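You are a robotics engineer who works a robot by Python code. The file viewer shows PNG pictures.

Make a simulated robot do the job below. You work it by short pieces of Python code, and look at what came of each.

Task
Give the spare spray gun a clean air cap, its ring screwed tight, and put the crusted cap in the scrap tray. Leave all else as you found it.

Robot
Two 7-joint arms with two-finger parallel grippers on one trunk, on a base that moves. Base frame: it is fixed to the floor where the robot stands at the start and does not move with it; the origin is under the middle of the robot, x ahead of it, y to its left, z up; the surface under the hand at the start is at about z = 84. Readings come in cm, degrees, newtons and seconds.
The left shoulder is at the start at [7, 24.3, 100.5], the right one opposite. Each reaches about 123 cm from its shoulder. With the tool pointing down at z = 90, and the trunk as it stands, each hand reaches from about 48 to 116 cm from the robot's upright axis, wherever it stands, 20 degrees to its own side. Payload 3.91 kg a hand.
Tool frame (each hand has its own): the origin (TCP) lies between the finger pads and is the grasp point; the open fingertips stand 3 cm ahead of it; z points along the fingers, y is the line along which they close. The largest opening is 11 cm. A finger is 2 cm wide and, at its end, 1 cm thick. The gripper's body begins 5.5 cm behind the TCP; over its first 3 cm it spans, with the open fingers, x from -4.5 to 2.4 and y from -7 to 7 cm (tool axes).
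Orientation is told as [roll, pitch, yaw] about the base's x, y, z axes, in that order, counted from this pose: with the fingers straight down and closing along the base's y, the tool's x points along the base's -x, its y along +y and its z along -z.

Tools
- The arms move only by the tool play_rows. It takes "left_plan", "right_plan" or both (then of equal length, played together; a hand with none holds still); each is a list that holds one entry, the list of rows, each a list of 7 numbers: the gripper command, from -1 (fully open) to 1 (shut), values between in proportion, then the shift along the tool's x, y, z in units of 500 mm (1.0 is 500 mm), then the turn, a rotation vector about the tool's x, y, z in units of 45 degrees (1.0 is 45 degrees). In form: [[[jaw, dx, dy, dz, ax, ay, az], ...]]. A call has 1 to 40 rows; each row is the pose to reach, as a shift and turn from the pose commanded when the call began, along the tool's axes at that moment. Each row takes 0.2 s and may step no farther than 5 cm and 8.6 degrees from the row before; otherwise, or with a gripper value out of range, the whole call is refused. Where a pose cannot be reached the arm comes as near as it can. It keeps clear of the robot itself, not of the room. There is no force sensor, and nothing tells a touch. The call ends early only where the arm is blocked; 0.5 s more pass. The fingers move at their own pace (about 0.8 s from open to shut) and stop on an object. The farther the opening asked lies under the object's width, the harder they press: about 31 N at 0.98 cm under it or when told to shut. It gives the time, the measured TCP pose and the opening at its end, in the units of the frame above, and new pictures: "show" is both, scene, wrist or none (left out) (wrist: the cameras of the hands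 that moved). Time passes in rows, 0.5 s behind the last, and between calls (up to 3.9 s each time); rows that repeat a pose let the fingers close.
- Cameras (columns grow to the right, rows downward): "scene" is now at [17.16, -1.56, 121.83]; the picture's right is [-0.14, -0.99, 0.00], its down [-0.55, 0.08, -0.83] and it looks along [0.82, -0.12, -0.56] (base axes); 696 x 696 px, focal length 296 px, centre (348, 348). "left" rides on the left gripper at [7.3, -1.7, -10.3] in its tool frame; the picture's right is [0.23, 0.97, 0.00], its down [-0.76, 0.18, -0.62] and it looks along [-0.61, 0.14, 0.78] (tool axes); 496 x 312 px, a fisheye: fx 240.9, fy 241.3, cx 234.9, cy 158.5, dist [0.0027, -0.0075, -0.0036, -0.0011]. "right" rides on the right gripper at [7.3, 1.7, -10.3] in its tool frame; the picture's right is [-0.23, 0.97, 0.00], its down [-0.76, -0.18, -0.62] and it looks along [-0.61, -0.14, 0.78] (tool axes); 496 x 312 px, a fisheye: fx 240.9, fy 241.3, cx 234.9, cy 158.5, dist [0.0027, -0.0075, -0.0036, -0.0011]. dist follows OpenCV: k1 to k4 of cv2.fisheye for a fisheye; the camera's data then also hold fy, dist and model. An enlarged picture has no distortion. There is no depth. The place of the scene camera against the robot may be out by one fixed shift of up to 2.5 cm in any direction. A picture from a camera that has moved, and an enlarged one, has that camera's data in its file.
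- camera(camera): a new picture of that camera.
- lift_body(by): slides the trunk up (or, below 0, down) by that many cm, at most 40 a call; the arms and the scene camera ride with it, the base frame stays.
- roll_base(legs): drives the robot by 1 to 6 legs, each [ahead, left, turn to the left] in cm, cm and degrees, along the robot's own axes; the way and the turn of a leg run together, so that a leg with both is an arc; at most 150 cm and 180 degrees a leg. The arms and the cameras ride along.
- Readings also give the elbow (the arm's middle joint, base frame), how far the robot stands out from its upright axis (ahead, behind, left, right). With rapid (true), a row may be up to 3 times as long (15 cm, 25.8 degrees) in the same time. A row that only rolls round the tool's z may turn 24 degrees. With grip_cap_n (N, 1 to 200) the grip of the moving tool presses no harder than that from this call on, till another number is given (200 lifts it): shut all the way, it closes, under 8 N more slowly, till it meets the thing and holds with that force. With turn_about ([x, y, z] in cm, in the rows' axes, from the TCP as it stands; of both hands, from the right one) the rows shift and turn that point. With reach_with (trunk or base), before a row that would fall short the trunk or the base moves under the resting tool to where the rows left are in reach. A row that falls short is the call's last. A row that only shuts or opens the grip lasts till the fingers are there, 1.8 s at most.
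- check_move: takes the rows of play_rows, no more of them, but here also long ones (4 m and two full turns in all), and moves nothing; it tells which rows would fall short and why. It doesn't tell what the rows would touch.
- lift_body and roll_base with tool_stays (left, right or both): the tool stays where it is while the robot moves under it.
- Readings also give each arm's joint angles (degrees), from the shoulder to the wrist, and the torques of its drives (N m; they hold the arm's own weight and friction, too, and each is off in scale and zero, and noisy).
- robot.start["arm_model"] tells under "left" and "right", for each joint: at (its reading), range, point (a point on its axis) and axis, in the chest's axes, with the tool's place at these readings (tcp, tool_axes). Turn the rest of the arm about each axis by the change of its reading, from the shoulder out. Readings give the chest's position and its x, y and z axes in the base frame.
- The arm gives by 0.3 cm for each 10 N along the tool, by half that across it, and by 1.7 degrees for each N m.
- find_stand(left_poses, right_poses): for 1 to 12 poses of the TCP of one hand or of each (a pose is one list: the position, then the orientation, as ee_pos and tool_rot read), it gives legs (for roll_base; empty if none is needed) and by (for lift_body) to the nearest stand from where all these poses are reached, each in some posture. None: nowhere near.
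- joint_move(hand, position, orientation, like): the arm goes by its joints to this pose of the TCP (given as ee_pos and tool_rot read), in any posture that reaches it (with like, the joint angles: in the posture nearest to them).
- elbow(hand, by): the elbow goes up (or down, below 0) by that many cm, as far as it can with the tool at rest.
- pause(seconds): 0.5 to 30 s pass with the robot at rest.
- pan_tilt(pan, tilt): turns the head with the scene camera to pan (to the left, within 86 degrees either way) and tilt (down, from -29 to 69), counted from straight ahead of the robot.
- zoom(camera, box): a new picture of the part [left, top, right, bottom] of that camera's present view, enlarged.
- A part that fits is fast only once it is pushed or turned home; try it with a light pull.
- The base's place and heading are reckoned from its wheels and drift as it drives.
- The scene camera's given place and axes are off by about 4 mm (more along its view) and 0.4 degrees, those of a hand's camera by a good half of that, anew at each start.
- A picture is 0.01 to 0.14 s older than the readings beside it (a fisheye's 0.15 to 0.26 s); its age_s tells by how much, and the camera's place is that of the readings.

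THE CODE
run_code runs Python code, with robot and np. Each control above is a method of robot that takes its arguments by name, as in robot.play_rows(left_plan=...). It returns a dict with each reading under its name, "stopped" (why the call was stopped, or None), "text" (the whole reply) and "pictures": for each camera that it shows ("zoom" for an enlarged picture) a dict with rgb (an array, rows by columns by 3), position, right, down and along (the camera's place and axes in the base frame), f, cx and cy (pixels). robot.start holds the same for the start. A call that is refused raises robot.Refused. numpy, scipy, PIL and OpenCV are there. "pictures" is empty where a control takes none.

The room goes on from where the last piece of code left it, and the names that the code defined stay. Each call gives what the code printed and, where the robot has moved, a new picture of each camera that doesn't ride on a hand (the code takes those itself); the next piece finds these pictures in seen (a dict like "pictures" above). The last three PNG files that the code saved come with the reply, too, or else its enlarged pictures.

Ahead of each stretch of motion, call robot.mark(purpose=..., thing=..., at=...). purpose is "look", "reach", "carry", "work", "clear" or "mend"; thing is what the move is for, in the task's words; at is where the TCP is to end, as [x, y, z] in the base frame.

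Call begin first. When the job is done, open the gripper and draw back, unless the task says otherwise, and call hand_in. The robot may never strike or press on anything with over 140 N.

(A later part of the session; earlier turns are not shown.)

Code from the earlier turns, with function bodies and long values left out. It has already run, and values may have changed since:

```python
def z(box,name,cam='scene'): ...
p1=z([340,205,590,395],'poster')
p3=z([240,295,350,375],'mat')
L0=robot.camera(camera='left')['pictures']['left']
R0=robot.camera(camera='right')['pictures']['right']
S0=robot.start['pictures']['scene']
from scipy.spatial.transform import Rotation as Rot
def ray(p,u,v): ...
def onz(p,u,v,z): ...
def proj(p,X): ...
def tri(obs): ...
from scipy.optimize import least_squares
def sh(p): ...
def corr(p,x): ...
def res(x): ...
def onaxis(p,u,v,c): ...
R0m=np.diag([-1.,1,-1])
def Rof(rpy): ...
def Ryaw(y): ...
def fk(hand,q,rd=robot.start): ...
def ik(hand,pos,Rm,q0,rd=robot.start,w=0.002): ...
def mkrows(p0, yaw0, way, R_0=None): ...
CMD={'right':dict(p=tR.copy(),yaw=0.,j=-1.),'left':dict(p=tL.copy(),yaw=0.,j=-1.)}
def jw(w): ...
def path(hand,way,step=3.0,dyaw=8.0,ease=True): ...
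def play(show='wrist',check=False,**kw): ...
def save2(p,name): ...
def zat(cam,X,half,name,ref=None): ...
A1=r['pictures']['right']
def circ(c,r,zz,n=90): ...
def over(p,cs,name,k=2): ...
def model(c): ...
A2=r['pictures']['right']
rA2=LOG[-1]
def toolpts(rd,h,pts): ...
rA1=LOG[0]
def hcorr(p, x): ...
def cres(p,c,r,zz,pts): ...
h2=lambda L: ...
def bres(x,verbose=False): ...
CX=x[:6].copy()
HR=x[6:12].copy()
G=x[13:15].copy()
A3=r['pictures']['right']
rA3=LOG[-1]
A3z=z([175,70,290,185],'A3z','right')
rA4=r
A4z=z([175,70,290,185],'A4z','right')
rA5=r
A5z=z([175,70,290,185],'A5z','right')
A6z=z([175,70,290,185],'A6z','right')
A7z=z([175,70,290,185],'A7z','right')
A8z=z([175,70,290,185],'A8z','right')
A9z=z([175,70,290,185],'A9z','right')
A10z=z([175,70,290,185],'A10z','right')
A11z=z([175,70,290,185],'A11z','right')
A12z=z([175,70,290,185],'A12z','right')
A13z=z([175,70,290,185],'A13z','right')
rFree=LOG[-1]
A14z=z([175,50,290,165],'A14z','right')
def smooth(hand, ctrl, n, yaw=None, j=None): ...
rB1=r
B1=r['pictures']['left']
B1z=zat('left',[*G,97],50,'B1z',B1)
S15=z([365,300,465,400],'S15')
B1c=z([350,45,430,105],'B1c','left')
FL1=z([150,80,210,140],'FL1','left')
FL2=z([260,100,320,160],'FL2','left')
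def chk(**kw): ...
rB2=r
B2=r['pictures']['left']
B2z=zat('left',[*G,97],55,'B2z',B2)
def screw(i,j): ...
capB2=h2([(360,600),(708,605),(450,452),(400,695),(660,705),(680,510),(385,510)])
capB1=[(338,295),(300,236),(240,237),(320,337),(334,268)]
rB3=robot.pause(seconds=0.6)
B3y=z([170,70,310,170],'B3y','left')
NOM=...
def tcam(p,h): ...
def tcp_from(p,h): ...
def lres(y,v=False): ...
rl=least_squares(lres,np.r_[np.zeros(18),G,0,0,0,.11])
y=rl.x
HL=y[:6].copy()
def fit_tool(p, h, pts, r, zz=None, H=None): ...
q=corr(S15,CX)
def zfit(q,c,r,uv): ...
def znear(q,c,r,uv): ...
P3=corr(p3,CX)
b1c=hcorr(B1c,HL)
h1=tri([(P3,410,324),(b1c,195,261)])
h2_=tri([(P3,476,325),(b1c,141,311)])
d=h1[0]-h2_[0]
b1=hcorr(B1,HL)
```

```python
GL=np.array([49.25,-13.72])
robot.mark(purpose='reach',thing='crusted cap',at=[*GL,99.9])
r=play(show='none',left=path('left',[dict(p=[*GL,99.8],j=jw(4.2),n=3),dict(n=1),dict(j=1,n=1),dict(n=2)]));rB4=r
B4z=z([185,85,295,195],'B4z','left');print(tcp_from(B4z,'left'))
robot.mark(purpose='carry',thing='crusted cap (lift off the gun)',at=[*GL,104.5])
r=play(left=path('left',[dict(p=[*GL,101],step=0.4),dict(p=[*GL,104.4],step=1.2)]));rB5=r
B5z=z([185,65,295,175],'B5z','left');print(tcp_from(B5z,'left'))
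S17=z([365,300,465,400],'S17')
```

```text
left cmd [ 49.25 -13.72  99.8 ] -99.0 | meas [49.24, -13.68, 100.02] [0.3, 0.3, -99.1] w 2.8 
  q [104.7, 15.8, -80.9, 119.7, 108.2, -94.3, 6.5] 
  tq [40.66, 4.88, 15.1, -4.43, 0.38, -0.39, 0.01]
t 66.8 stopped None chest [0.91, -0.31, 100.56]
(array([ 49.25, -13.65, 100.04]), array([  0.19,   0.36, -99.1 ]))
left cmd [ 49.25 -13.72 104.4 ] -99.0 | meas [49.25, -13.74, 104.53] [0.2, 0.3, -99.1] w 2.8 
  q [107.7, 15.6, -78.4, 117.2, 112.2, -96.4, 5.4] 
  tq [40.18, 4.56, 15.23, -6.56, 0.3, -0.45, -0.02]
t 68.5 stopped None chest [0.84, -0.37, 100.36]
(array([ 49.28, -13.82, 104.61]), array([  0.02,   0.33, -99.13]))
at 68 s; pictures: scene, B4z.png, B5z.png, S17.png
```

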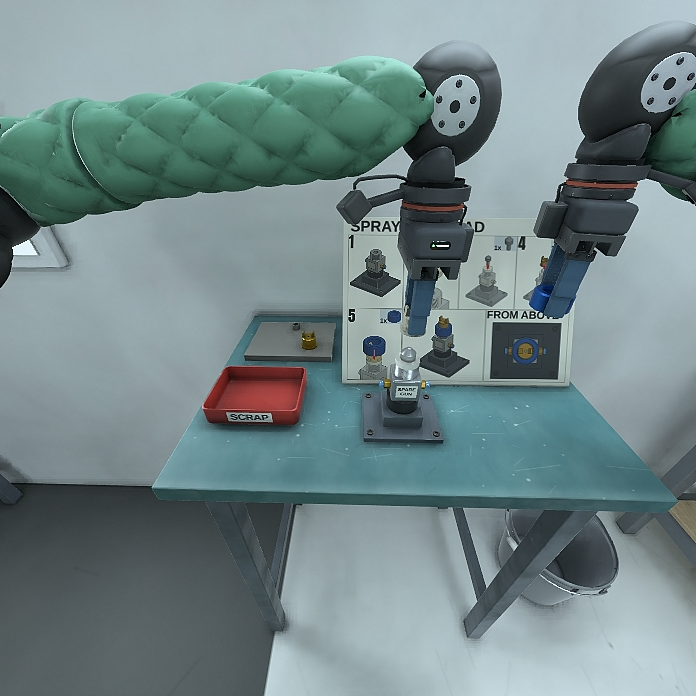

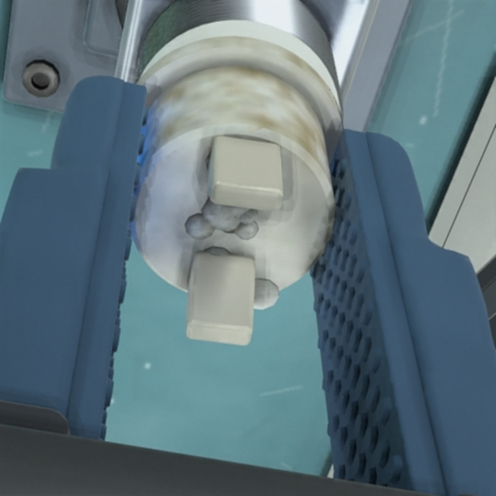

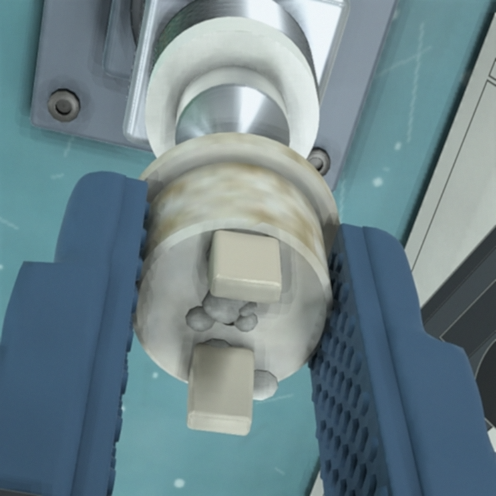

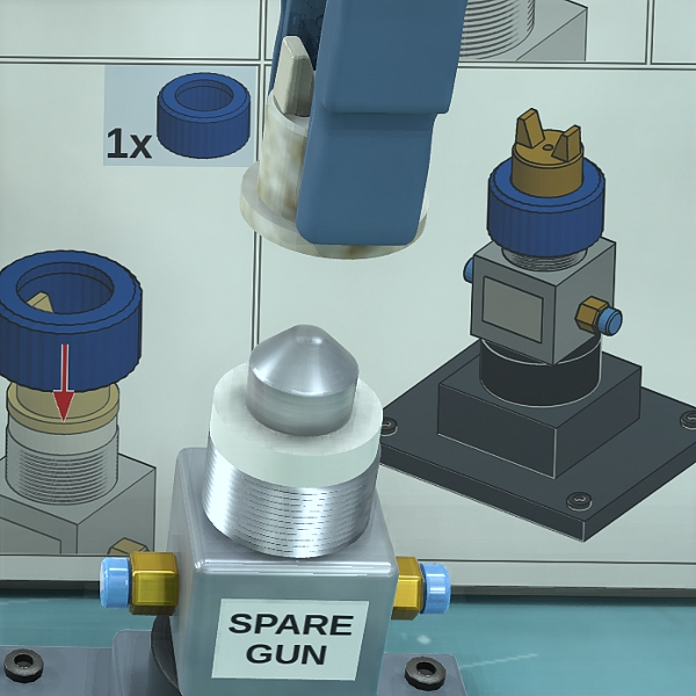

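```python
S=corr(S0,CX)
tc=np.array([onz(S,*uv,87.4) for uv in [(228,367),(309,369),(301,411),(205,408)]]);print(tc,tc.mean(0))
TR=tc.mean(0)[:2]
Lp=smooth('left',[[51,-3,105],[*TR,102],[*TR,92.5]],14)
chk(left=Lp)
robot.mark(purpose='carry',thing='crusted cap to the scrap tray',at=[*TR,88.2])
r=play(left=Lp);rB6=r
B6=r['pictures']['left'];save2(B6,'B6')
S18=z([195,330,325,440],'S18')
```

```text
[[62.8  15.31 87.4 ]
 [60.23  0.65 87.4 ]
 [50.03  2.21 87.4 ]
 [52.67 16.88 87.4 ]] [56.43  8.76 87.4 ]
left cmd [56.43  8.76 92.5 ] -99.0 | meas [56.4, 8.78, 92.67] [0.2, 0.3, -99.1] w 2.8 
  q [96.7, 42.5, -82.3, 128.4, 100.8, -96.6, -12.3] 
  tq [38.17, 1.25, 14.62, -2.69, 0.17, -0.23, 0.03]
t 71.8 stopped None chest [0.78, -0.0, 100.44]
at 72 s; pictures: scene, B6.png, S18.png
```

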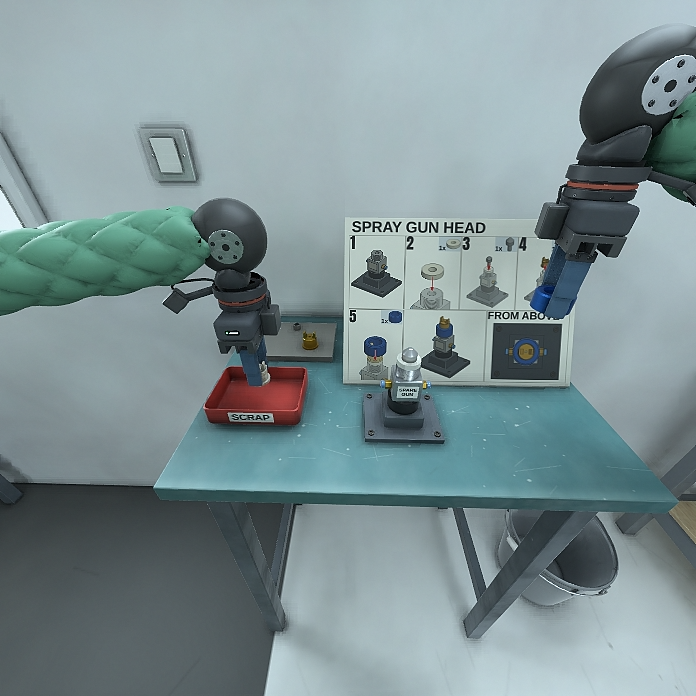

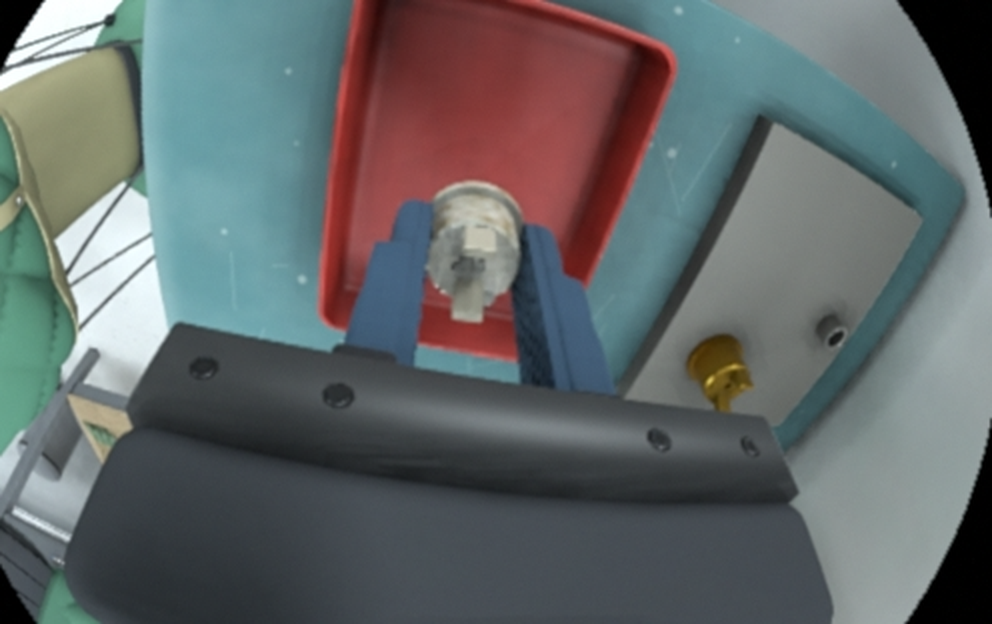

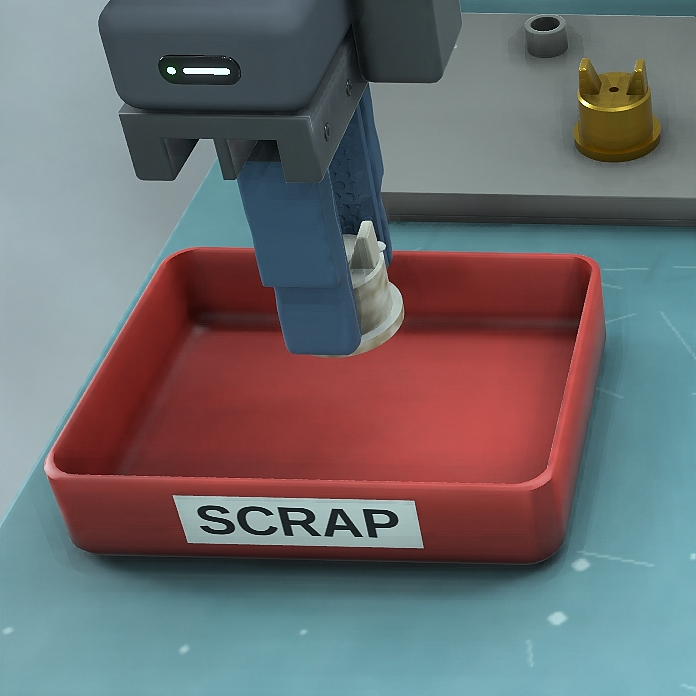

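```python
s18=corr(S18,CX);b6=hcorr(B6,HL)
print(tri([(s18,581,565),(b6,302/2-.25,279/2-.25)]))
print(tri([(s18,557,618),(b6,224/2-.25,231/2-.25)]))
print('rim FR',tri([(s18,545,484),(b6,324/2,320/2)]),'rim BL',tri([(s18,176,251),(b6,668/2,52/2)]))
print('floor BL',tri([(s18,196,325),(b6,624/2,55/2)]))
print('mat FL',tri([(P3,35,478),(b6,774/2,123/2)]),tri([(P3,41,511),(b6,759/2,114/2)]))
B6c=z([330,150,400,215],'B6c','left')
B6t=z([270,0,350,80],'B6t','left')
```

```text
(array([48.71,  2.59, 84.68]), [0.84, 0.84])
(array([45.64,  4.38, 85.43]), [2.09, 2.09])
rim FR (array([50.2 ,  2.85, 87.18]), [0.14, 0.14]) rim BL (array([62.64, 15.38, 87.4 ]), [0.18, 0.18])
floor BL (array([61.79, 14.92, 84.89]), [0.03, 0.03])
mat FL (array([69.34, 13.54, 85.09]), [0.04, 0.04]) (array([69.28, 13.57, 83.81]), [0.03, 0.03])
at 72 s; pictures: B6c.png, B6t.png
```

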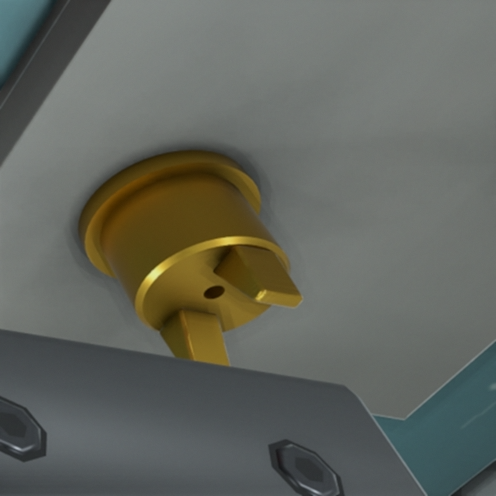

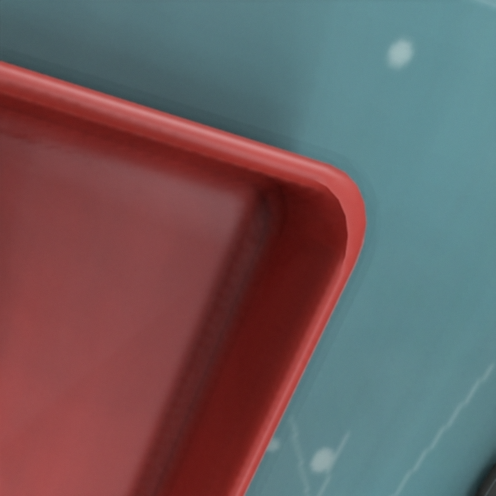

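```python
b6c=hcorr(B6c,HL)
C,e_=tri([(P3,444.5,359),(b1c,149.5,277.5),(b6c,214,292),(s18,613.5,89)]);print(C,e_)
print(tri([(b1c,149.5,277.5),(b6c,214,292)]))
robot.mark(purpose='carry',thing='crusted cap to the scrap tray',at=[*TR,88.05])
r=play(show='none',left=path('left',[dict(p=[*TR,89],n=2),dict(p=[*TR,87.9],n=3),dict(n=1),dict(j=jw(5.0),n=1)]))
robot.mark(purpose='reach',thing='clean air cap',at=[C[0],C[1],88.8])
Lp=path('left',[dict(p=[*TR,90.5],n=2)])
save=CMD['left'];CMD['left']=dict(p=Lp[-1][1],yaw=Lp[-1][2],j=Lp[-1][0])
Lp+=smooth('left',[[*TR,96],[C[0]-1,C[1]+1.5,97],[C[0],C[1]+0.2,93]],10,yaw=-101)
CMD['left']=save
chk(left=Lp)
r=play(left=Lp);rB7=r
B7=r['pictures']['left'];save2(B7,'B7')
B7z=zat('left',C,45,'B7z',B7);print(tcp_from(B7z,'left'))
S19=z([215,180,395,420],'S19')
```

```text
[70.97  0.06 87.57] [0.05, 0.08, 0.02, 0.03]
(array([70.91,  0.13, 87.64]), [0.02, 0.02])
left cmd [56.43  8.76 87.9 ] -99.0 | meas [56.26, 8.75, 88.07] [0.0, 0.1, -99.1] w 4.99 
  q [93.7, 43.0, -84.9, 129.3, 96.5, -94.2, -12.4] 
  tq [37.58, 2.08, 14.19, -1.63, 0.21, -0.37, 0.05]
t 73.4 stopped None chest [0.76, -0.0, 100.39]
left cmd [70.97  0.26 93.  ] -101.0 | meas [70.69, 0.24, 93.28] [0.0, 0.2, -100.7] w 4.99 
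  q [96.6, 29.8, -84.4, 106.3, 97.6, -96.9, -23.4] 
  tq [45.62, 1.73, 16.62, -2.3, 0.14, -0.38, -0.03]
t 76.4 stopped None chest [0.95, -0.18, 100.39]
(array([70.9 ,  0.23, 93.31]), array([  -0.13,    0.21, -100.79]))
at 76 s; pictures: scene, B7.png, B7z.png, S19.png
```

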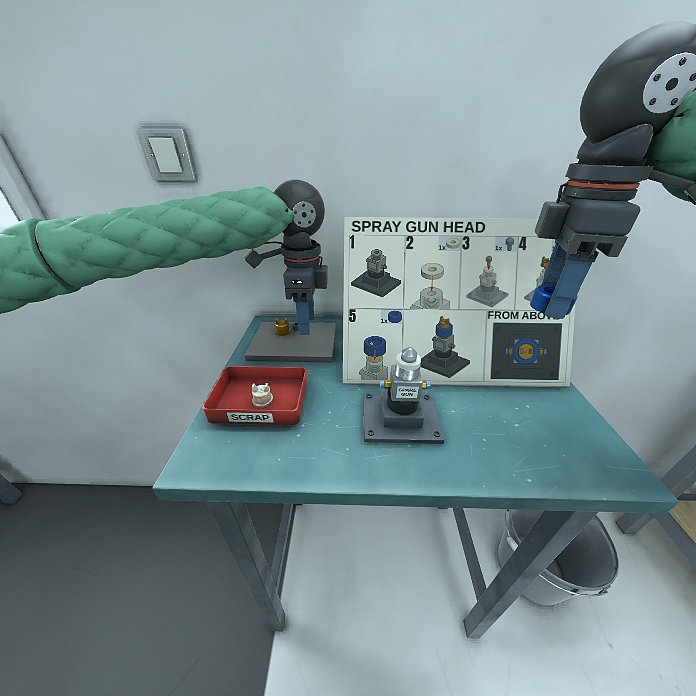

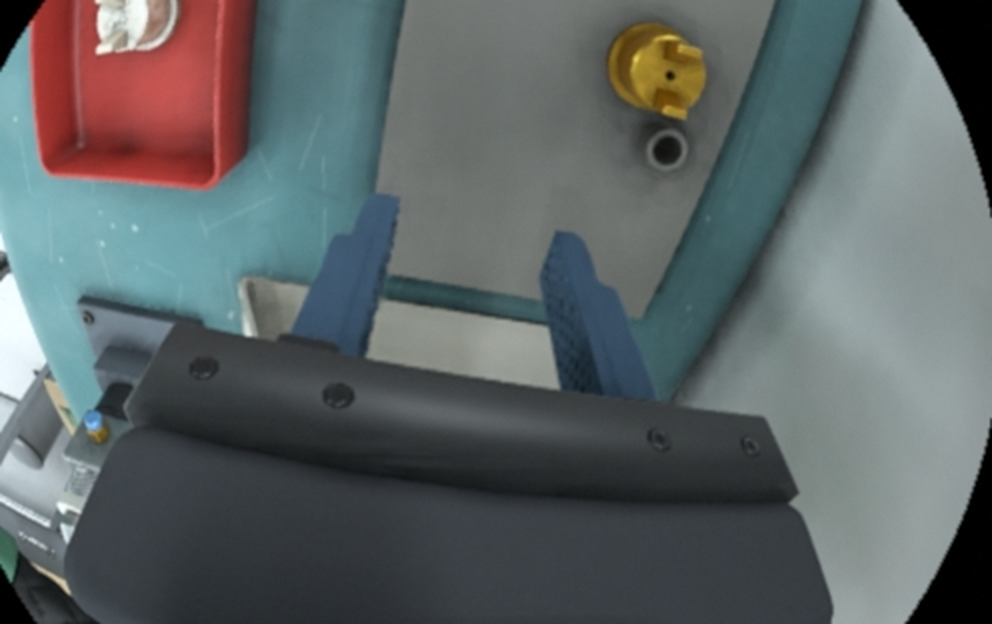

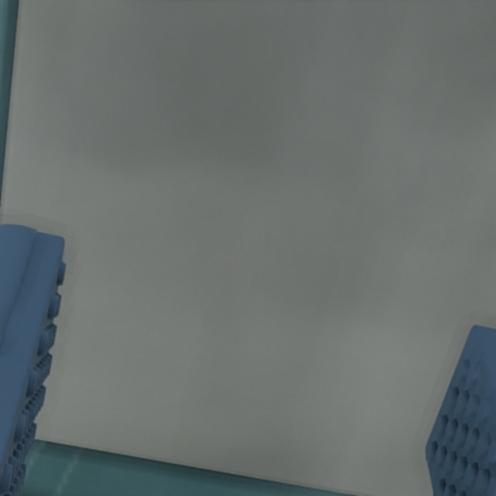

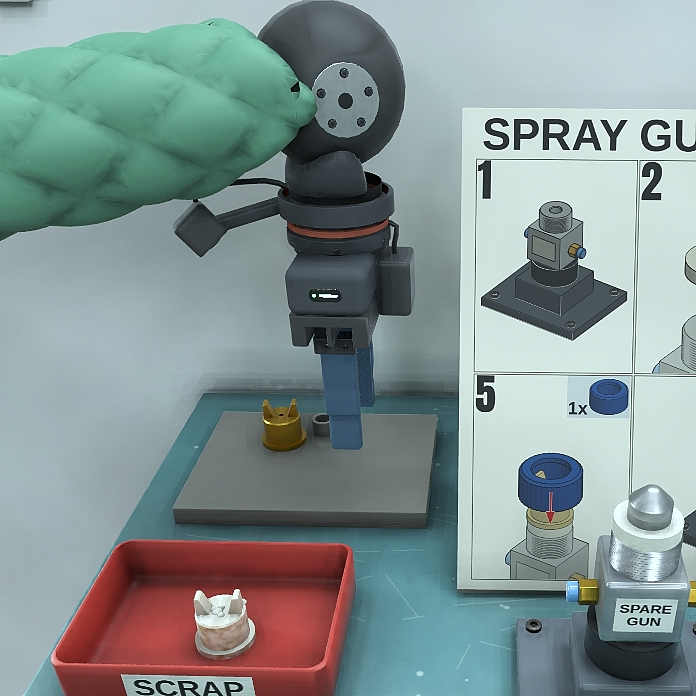

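```python
rB8=robot.pause(seconds=0.6)
B8c=z([290,0,380,90],'B8c','left')
S20=z([255,300,325,360],'S20')
print(tcp_from(B8c,'left'))
print('bush before',tri([(P3,362,281),(b1c,333,277)]))
print(np.array([p for _,p,_ in Lp]))
```

```text
(array([70.93,  0.25, 93.29]), array([  -0.13,    0.21, -100.77]))
bush before (array([78.71,  2.88, 86.38]), [0.05, 0.05])
[[56.43  8.76 89.2 ]
 [56.43  8.76 90.5 ]
 [56.65  8.65 91.66]
 [57.57  8.16 93.  ]
 [59.14  7.3  94.1 ]
 [61.1   6.23 94.86]
 [63.24  5.04 95.3 ]
 [65.41  3.82 95.43]
 [67.45  2.63 95.25]
 [69.19  1.57 94.75]
 [70.43  0.73 93.94]
 [70.97  0.26 93.  ]]
at 77 s; pictures: scene, B8c.png, S20.png
```

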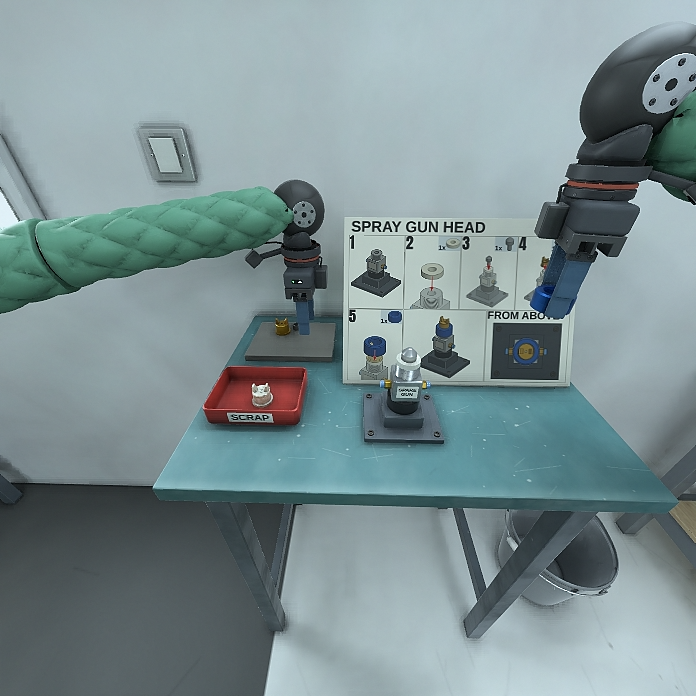

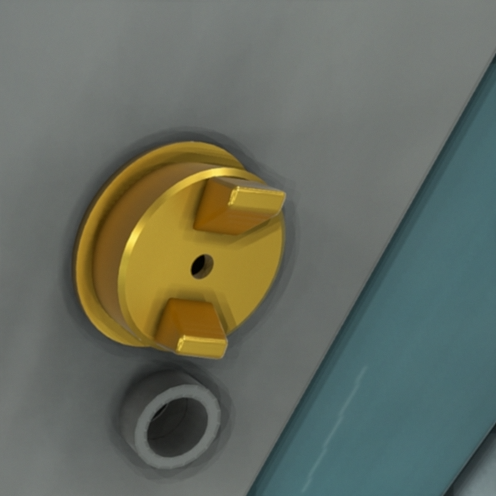

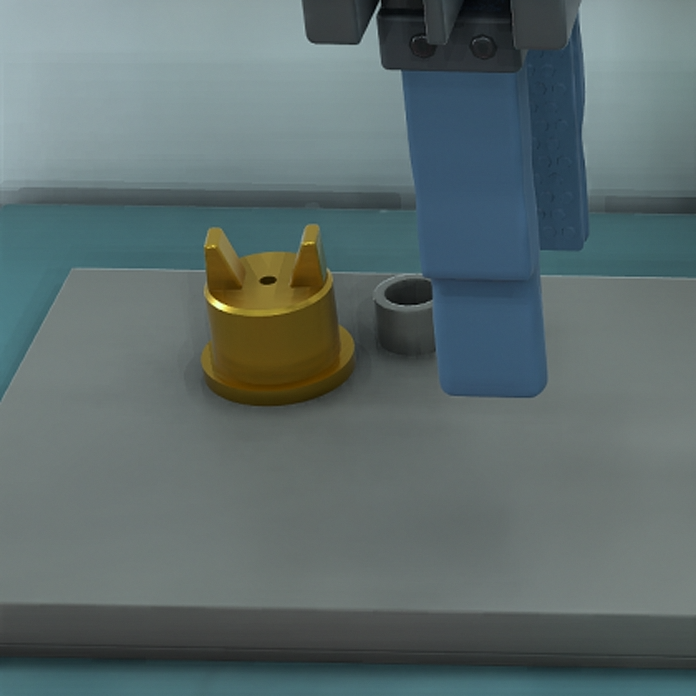

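```python
s20=corr(S20,CX);b8=hcorr(B8c,HL)
C,e_=tri([(s20,268,280.5),(b8,202,267)]);print('cap',C,e_, onz(b8,202,267,87.5))
print('bush',tri([(s20,408,291),(b8,178,426)]))
h1=tri([(s20,214,232),(b8,257,196)]);h2_=tri([(s20,311,228),(b8,202,346)]);print(h1,h2_)
a=onz(b8,257,196,89.05);b=onz(b8,202,346,89.05);d=a-b;print(a,b,'horn yaw',np.degrees(np.arctan2(-d[0],d[1])))
b7=hcorr(B7,HL)
print('table back edge',[onz(b7,u/2,v/2,83.9) for u,v in [(862,0),(800,170),(690,370)]])
over(b8,[(C[:2],1.47,C[2]-.1,'lime'),(C[:2],1.77,C[2]-1.85,'red')],'o1')
```

```text
cap [77.59  5.94 87.55] [0.02, 0.02] [77.61  5.92 87.5 ]
bush (array([78.51,  2.85, 86.53]), [0.04, 0.04])
(array([77.59,  7.05, 88.86]), [0.05, 0.05]) (array([77.45,  4.86, 88.88]), [0.03, 0.03])
[77.49  7.12 89.05] [77.36  4.93 89.05] horn yaw -3.3031562989154852
table back edge [array([89.32, 12.25, 83.9 ]), array([87.65,  2.22, 83.9 ]), array([ 85.33, -11.82,  83.9 ])]
at 77 s; pictures: o1.png
```

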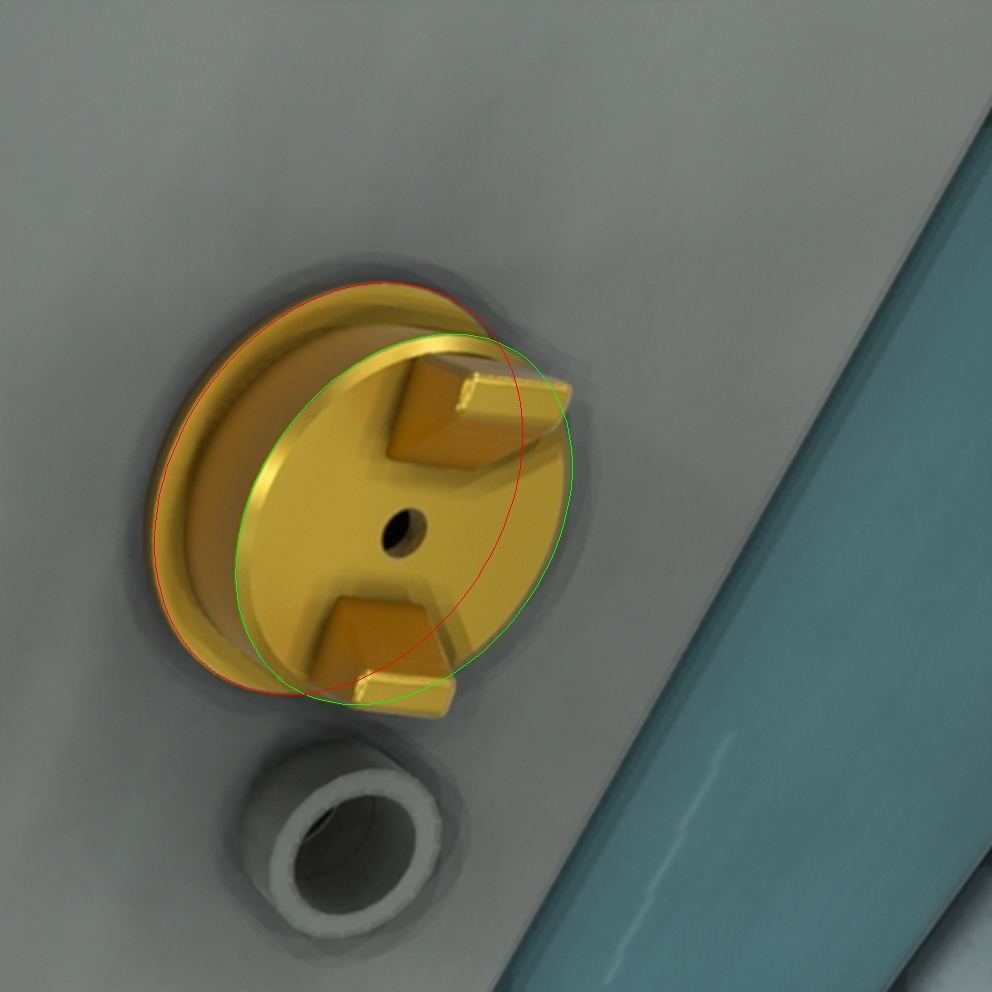

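```python
robot.mark(purpose='reach',thing='clean air cap',at=[C[0],C[1],89.0])
Cc=C[:2]+[0.05,0.0]
Lp=smooth('left',[[74,3,93.8],[*Cc,94.3],[*Cc,91.6]],7,yaw=-93.4)
chk(left=Lp)
r=play(left=Lp);rB9=r
B9=r['pictures']['left']
B9z=zat('left',C,45,'B9z',B9);print(tcp_from(B9z,'left'))
over(hcorr(B9z,HL),[(C[:2],1.47,C[2]-.1,'lime'),(C[:2],1.77,C[2]-1.85,'red')],'o1')
```

```text
left cmd [77.64  5.94 91.6 ] -93.4 | meas [77.59, 5.82, 91.84] [0.1, 0.2, -93.6] w 4.99 
  q [95.4, 32.8, -85.2, 99.9, 95.2, -96.7, -26.0] 
  tq [47.11, 2.07, 17.2, -0.98, 0.19, -0.23, 0.02]
t 78.8 stopped None chest [0.99, -0.14, 100.42]
(array([77.65,  5.85, 91.77]), array([  0.1 ,   0.27, -93.56]))
at 79 s; pictures: scene, B9z.png, o1.png
```

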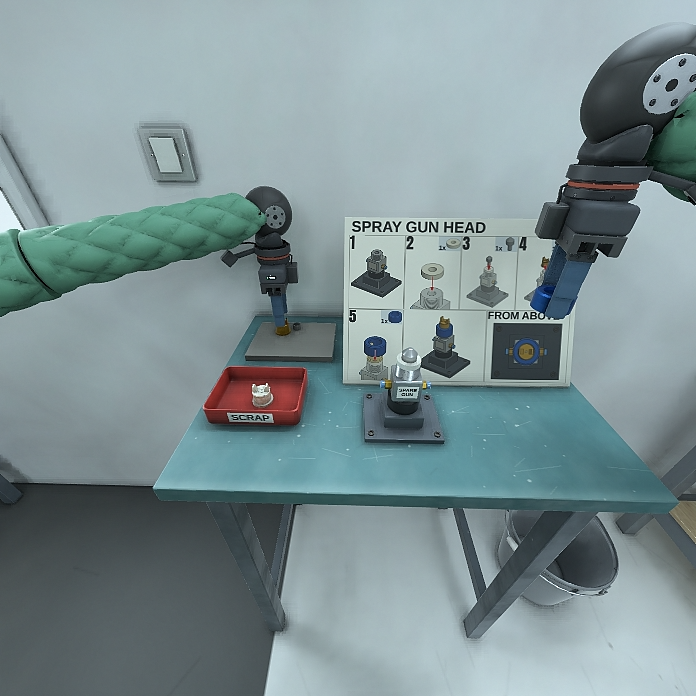

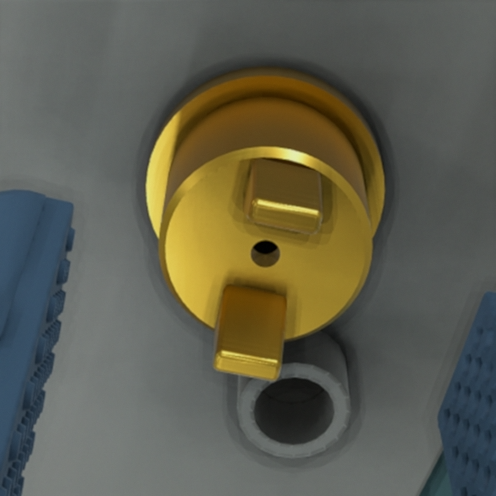

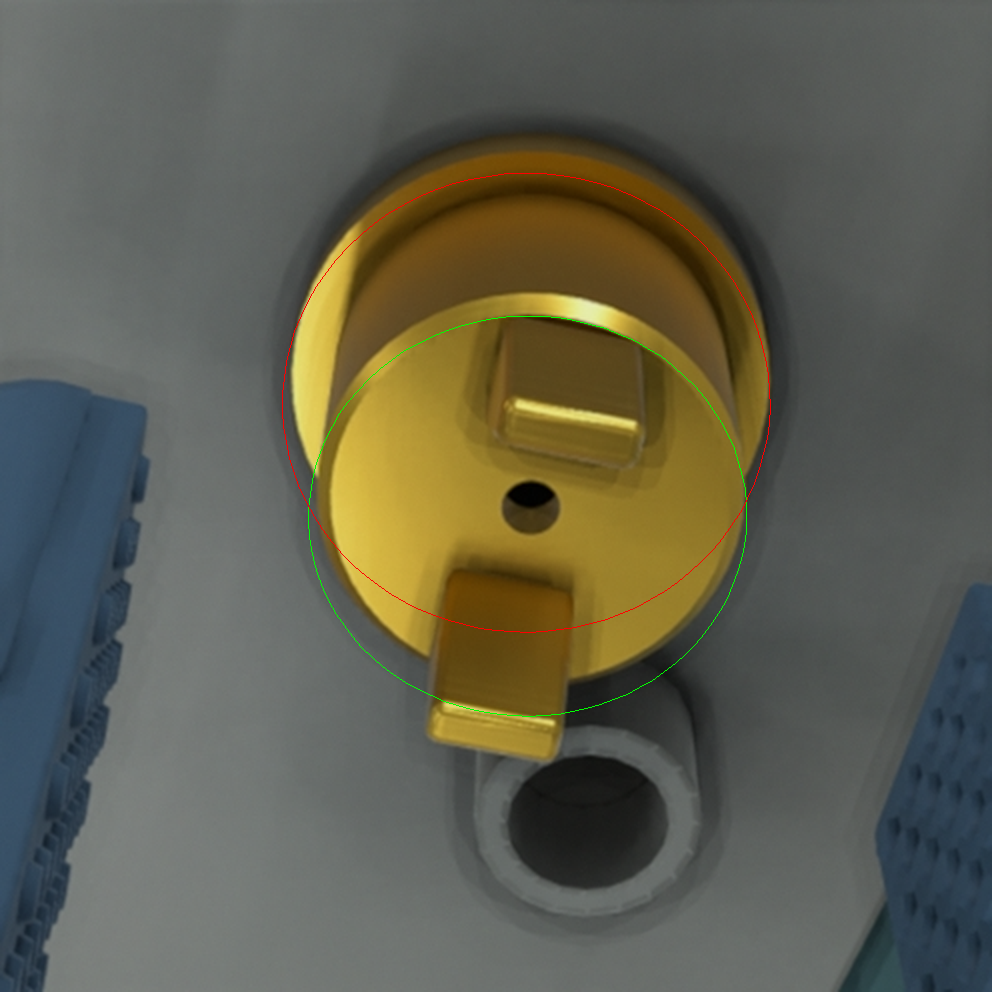

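```python
rB9=robot.pause(seconds=0.5)
B9z=zat('left',C,45,'B9z');print(tcp_from(B9z,'left'),rB9['left_ee_pos'])
over(hcorr(B9z,HL),[(C[:2],1.47,C[2]-.1,'lime'),(C[:2],1.77,C[2]-1.85,'red')],'o1')
```

```text
(array([77.65,  5.84, 91.79]), array([  0.11,   0.29, -93.56])) [77.58, 5.81, 91.86]
at 79 s; pictures: scene, B9z.png, o1.png
```

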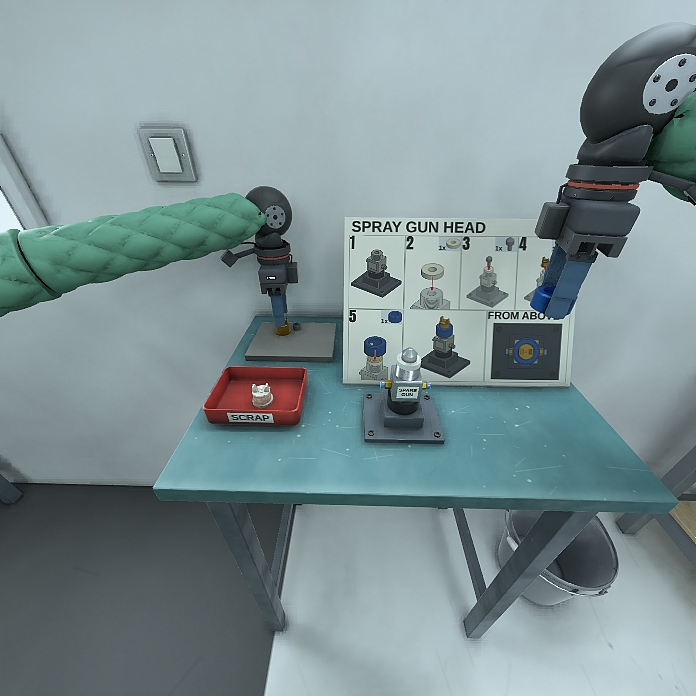

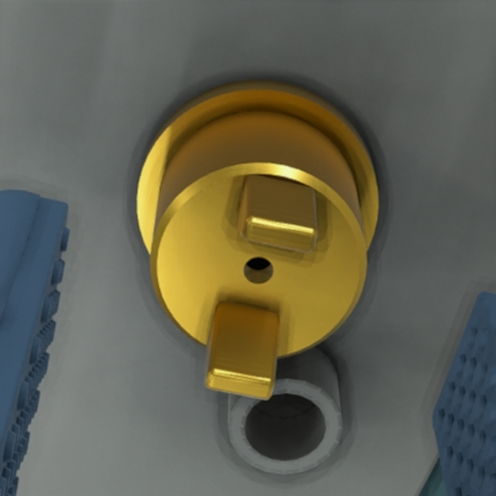

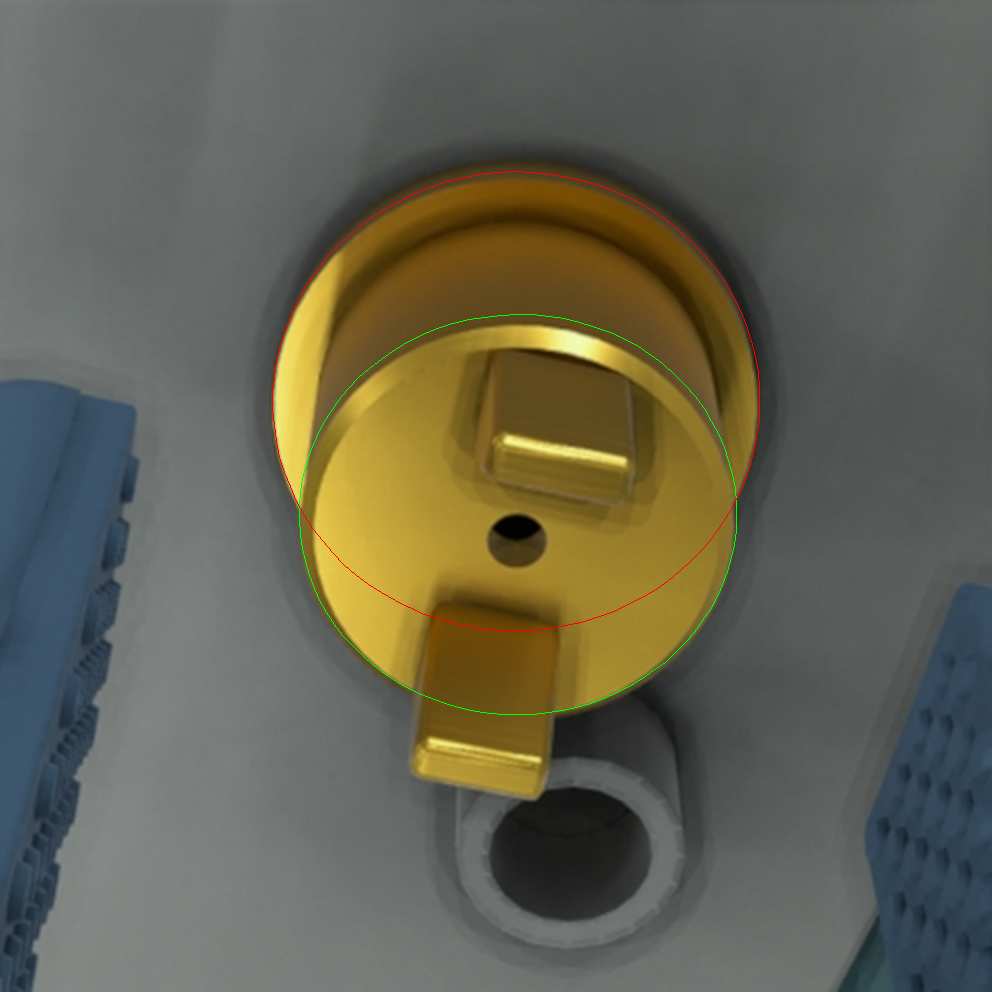

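```python
Cc=np.array([77.62,6.0])
robot.mark(purpose='reach',thing='clean air cap',at=[77.6,5.93,89.0])
r=play(show='none',left=path('left',[dict(p=[*Cc,88.8],j=jw(4.2),n=3),dict(n=1),dict(j=1,n=1),dict(n=1)]));rB10=r
assert 2.6<r['left_width']<3.1
robot.mark(purpose='carry',thing='clean air cap to the spare spray gun',at=[*GL,103.0])
Lp=path('left',[dict(p=[*Cc,89.6],n=1),dict(p=[*Cc,91.2],n=1)])
save=CMD['left'];CMD['left']=dict(p=Lp[-1][1],yaw=Lp[-1][2],j=Lp[-1][0])
Lp+=smooth('left',[[77,7,101],[56,12,107],[49.3,-4,107],[*GL,107],[*GL,103.0]],19,yaw=-99.4)
CMD['left']=save
Lp+=[Lp[-1]]*2
P=np.array([p for _,p,_ in Lp])
edge=(P[:,0]-58.67)*0.158+(P[:,1]+5.48)*0.987; front=-((P[:,0]-58.67)*0.987-(P[:,1]+5.48)*0.158)+(P[:,2]-3.8-84.65)*0.6
print(np.c_[P,edge,front])
assert np.all((edge>7)|(front>10))
chk(left=Lp)
r=play(left=Lp);rB11=r
B11z=z([185,65,295,175],'B11z','left');print(tcp_from(B11z,'left'))
S21=z([365,300,465,400],'S21')
```

```text
left cmd [77.62  6.   88.8 ] -93.4 | meas [77.52, 5.96, 88.98] [-0.2, 0.0, -93.6] w 2.8 
  q [94.0, 33.1, -86.4, 100.2, 94.1, -94.9, -26.2] 
  tq [46.44, 2.92, 16.67, -0.45, 0.12, -0.38, 0.06]
t 81.3 stopped None chest [0.91, -0.08, 100.41]
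[[ 77.62   6.    89.6   14.32 -16.2 ]
 [ 77.62   6.    91.2   14.32 -15.24]
 [ 77.4    6.16  92.47  14.44 -14.23]
 [ 76.76   6.4   94.01  14.58 -12.65]
 [ 75.63   6.67  95.66  14.67 -10.5 ]
 [ 74.03   6.9   97.3   14.64  -7.89]
 [ 72.02   7.    98.88  14.43  -4.95]
 [ 69.69   6.9  100.35  13.96  -1.78]
 [ 67.13   6.52 101.69  13.18   1.49]
 [ 64.45   5.8  102.89  12.05   4.74]
 [ 61.75   4.7  103.91  10.53   7.85]
 [ 59.15   3.21 104.76   8.65  10.68]
 [ 56.76   1.36 105.4    6.45  13.13]
 [ 54.67  -0.78 105.85   4.01  15.13]
 [ 52.94  -3.1  106.1    1.44  16.63]
 [ 51.57  -5.49 106.16  -1.14  17.64]
 [ 50.55  -7.83 106.03  -3.61  18.19]
 [ 49.86 -10.01 105.7   -5.87  18.33]
 [ 49.45 -11.9  105.13  -7.79  18.09]
 [ 49.27 -13.28 104.2   -9.18  17.49]
 [ 49.25 -13.72 103.    -9.62  16.73]
 [ 49.25 -13.72 103.    -9.62  16.73]
 [ 49.25 -13.72 103.    -9.62  16.73]]
left cmd [ 49.25 -13.72 103.  ] -99.4 | meas [49.18, -13.77, 103.14] [0.1, 0.0, -99.4] w 2.8 
  q [107.1, 15.9, -79.2, 118.1, 111.2, -95.3, 5.4] 
  tq [39.88, 5.4, 14.84, -6.08, 0.17, -0.25, 0.0]
t 86.0 stopped None chest [0.85, -0.46, 100.42]
(array([ 49.3 , -13.67, 103.34]), array([  0.16,  -0.02, -99.33]))
at 86 s; pictures: scene, B11z.png, S21.png
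```

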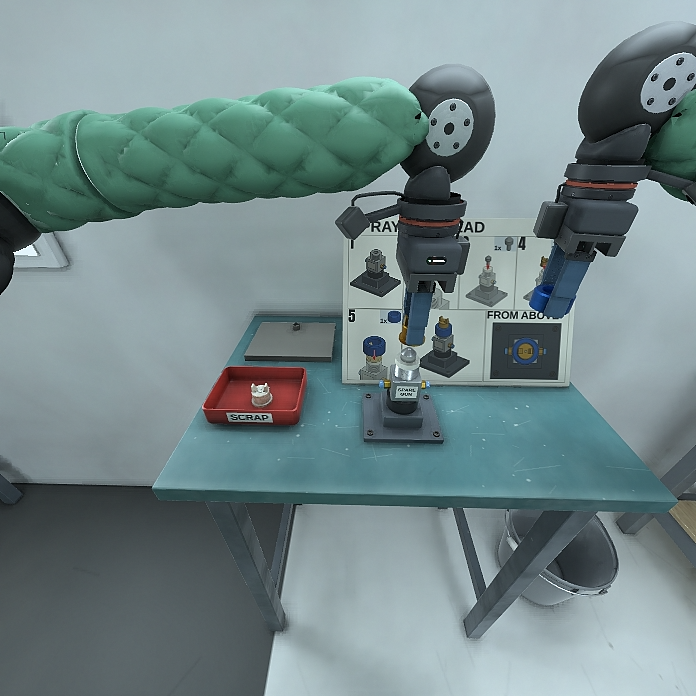

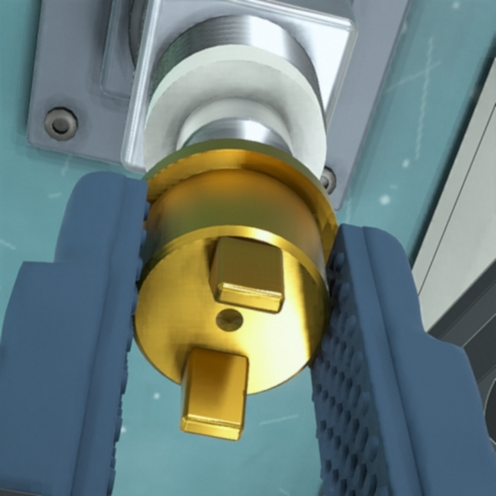

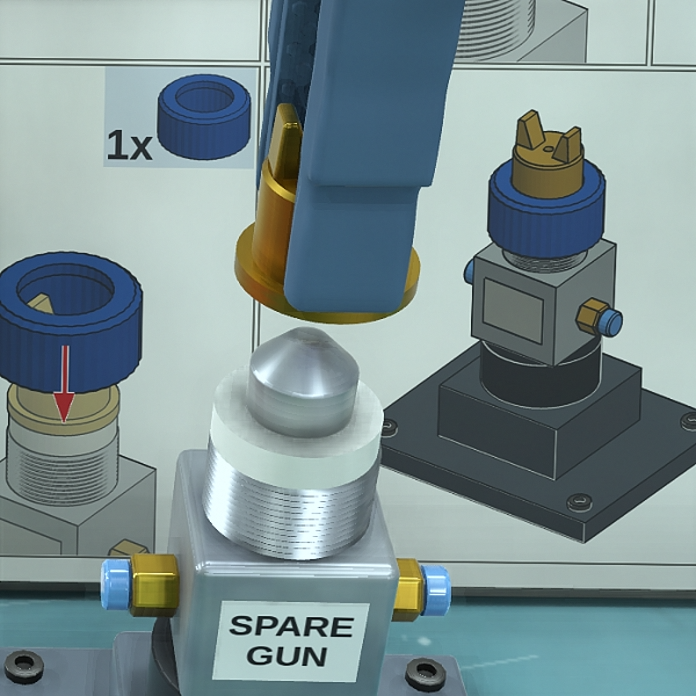

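```python
def fitc(q,pts,r,z0=None,c0=None):
    f=lambda c:cres(q,c[:2],r,c[2] if z0 is None else z0,pts)
    s=least_squares(f,np.r_[G,97.] if c0 is None else c0);return s.x[:2] if z0 is not None else s.x,s.fun
qt=hcorr(tcam(B11z,'left'),HL);qw=hcorr(B11z,HL)
capB11=[(232,226),(134,312),(329,310),(160,258),(305,256),(165,372),(295,375),(255,393)]
print('cap in tool',fit_tool(B11z,'left',capB11,1.47))
capB5=[(232,223),(136,305),(331,305),(163,252),(305,252),(168,370),(298,370)]
print('old cap in tool',fit_tool(B5z,'left',capB5,1.47))
tz=103.25
print('cap world',fitc(qw,capB11,1.47,z0=103.34-1.5))
print('washer',fitc(qw,[(145,135),(327,150),(237,58),(170,85),(305,92)],1.72,z0=96.3))
s21=corr(S21,CX)
print('scene flange',fitc(s21,[(235,257),(420,266),(265,294)],1.78,z0=99.9),'washer',fitc(s21,[(210,408),(384,415),(297,458),(240,445),(360,447)],1.72,z0=96.25))
print('nozzle',fitc(s21,[(248,370),(359,375),(303,402)],1.08,z0=97.1))
print('horn yaw in tool');a=onz(qt,251,298,0.15);b=onz(qt,211,429,0.15);print(a,b,np.degrees(np.arctan2((a-b)[1],(a-b)[0])))
over(qw,[(G,1.72,96.3,'red'),(G,1.08,96.3,'red'),(G,1.47,101.84,'lime')],'o1')
over(s21,[(G,1.72,96.25,'red'),(G,1.78,99.9,'lime'),(G,1.78,99.55,'lime')],'o2',1)
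```

```text
cap in tool (array([-0.42,  0.09,  2.04]), array([ 0.04,  0.  , -0.02, -0.03, -0.01, -0.  , -0.  ,  0.01]))
old cap in tool (array([-0.4 ,  0.11,  2.12]), array([ 0.03, -0.  , -0.  , -0.02, -0.01,  0.  ,  0.  ]))
cap world (array([ 49.29, -13.76]), array([-0.03, -0.06, -0.08, -0.09, -0.06, -0.07, -0.06, -0.05]))
washer (array([ 49.39, -13.68]), array([-0.03, -0.01,  0.02,  0.  , -0.03]))
scene flange (array([ 49.  , -13.81]), array([-0.03, -0.03, -0.  ])) washer (array([ 49.27, -13.68]), array([-0.01,  0.06, -0.04,  0.07, -0.03]))
nozzle (array([ 49.34, -13.78]), array([ 0.02,  0.02, -0.  ]))
horn yaw in tool
[ 1.08 -0.03  0.15] [-1.12 -0.06  0.15] 0.777959954266803
at 86 s; pictures: o1.png, o2.png
```

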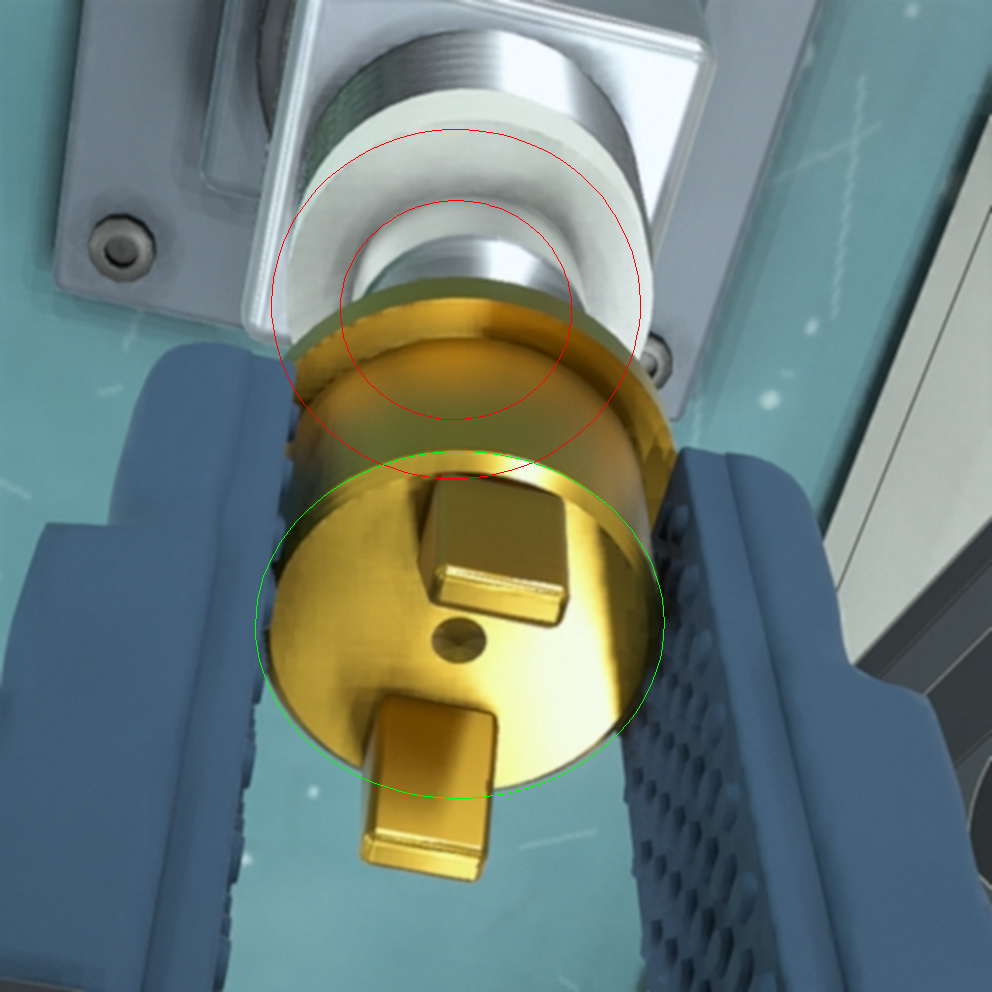

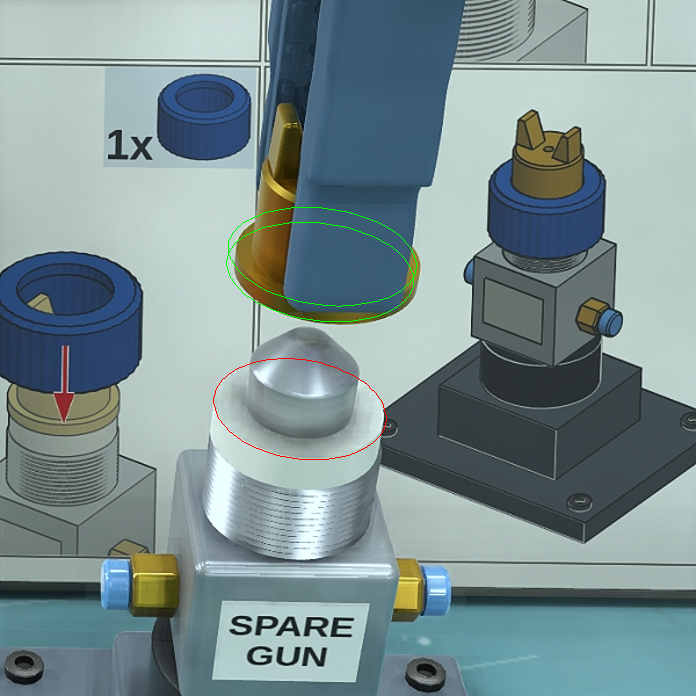

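```python
GL2=GL+[0.07,0.11]
robot.mark(purpose='carry',thing='clean air cap onto the nozzle',at=[*G,99.95])
r=play(left=path('left',[dict(p=[*GL2,102.0],n=2),dict(p=[*GL2,101.0],n=3),dict(n=1)]));rB12=r
B12z=z([185,65,295,175],'B12z','left');print(tcp_from(B12z,'left'))
S22=z([380,325,440,385],'S22')
```

```text
left cmd [ 49.32 -13.61 101.  ] -99.4 | meas [49.11, -13.65, 101.21] [0.1, 0.0, -99.3] w 2.8 
  q [105.8, 16.0, -80.3, 119.0, 109.5, -94.5, 5.8] 
  tq [41.27, 4.27, 15.05, -5.05, 0.19, -0.36, -0.03]
t 87.3 stopped None chest [0.85, -0.46, 100.42]
(array([ 49.34, -13.63, 101.14]), array([  0.04,   0.07, -99.39]))
at 87 s; pictures: scene, B12z.png, S22.png
```

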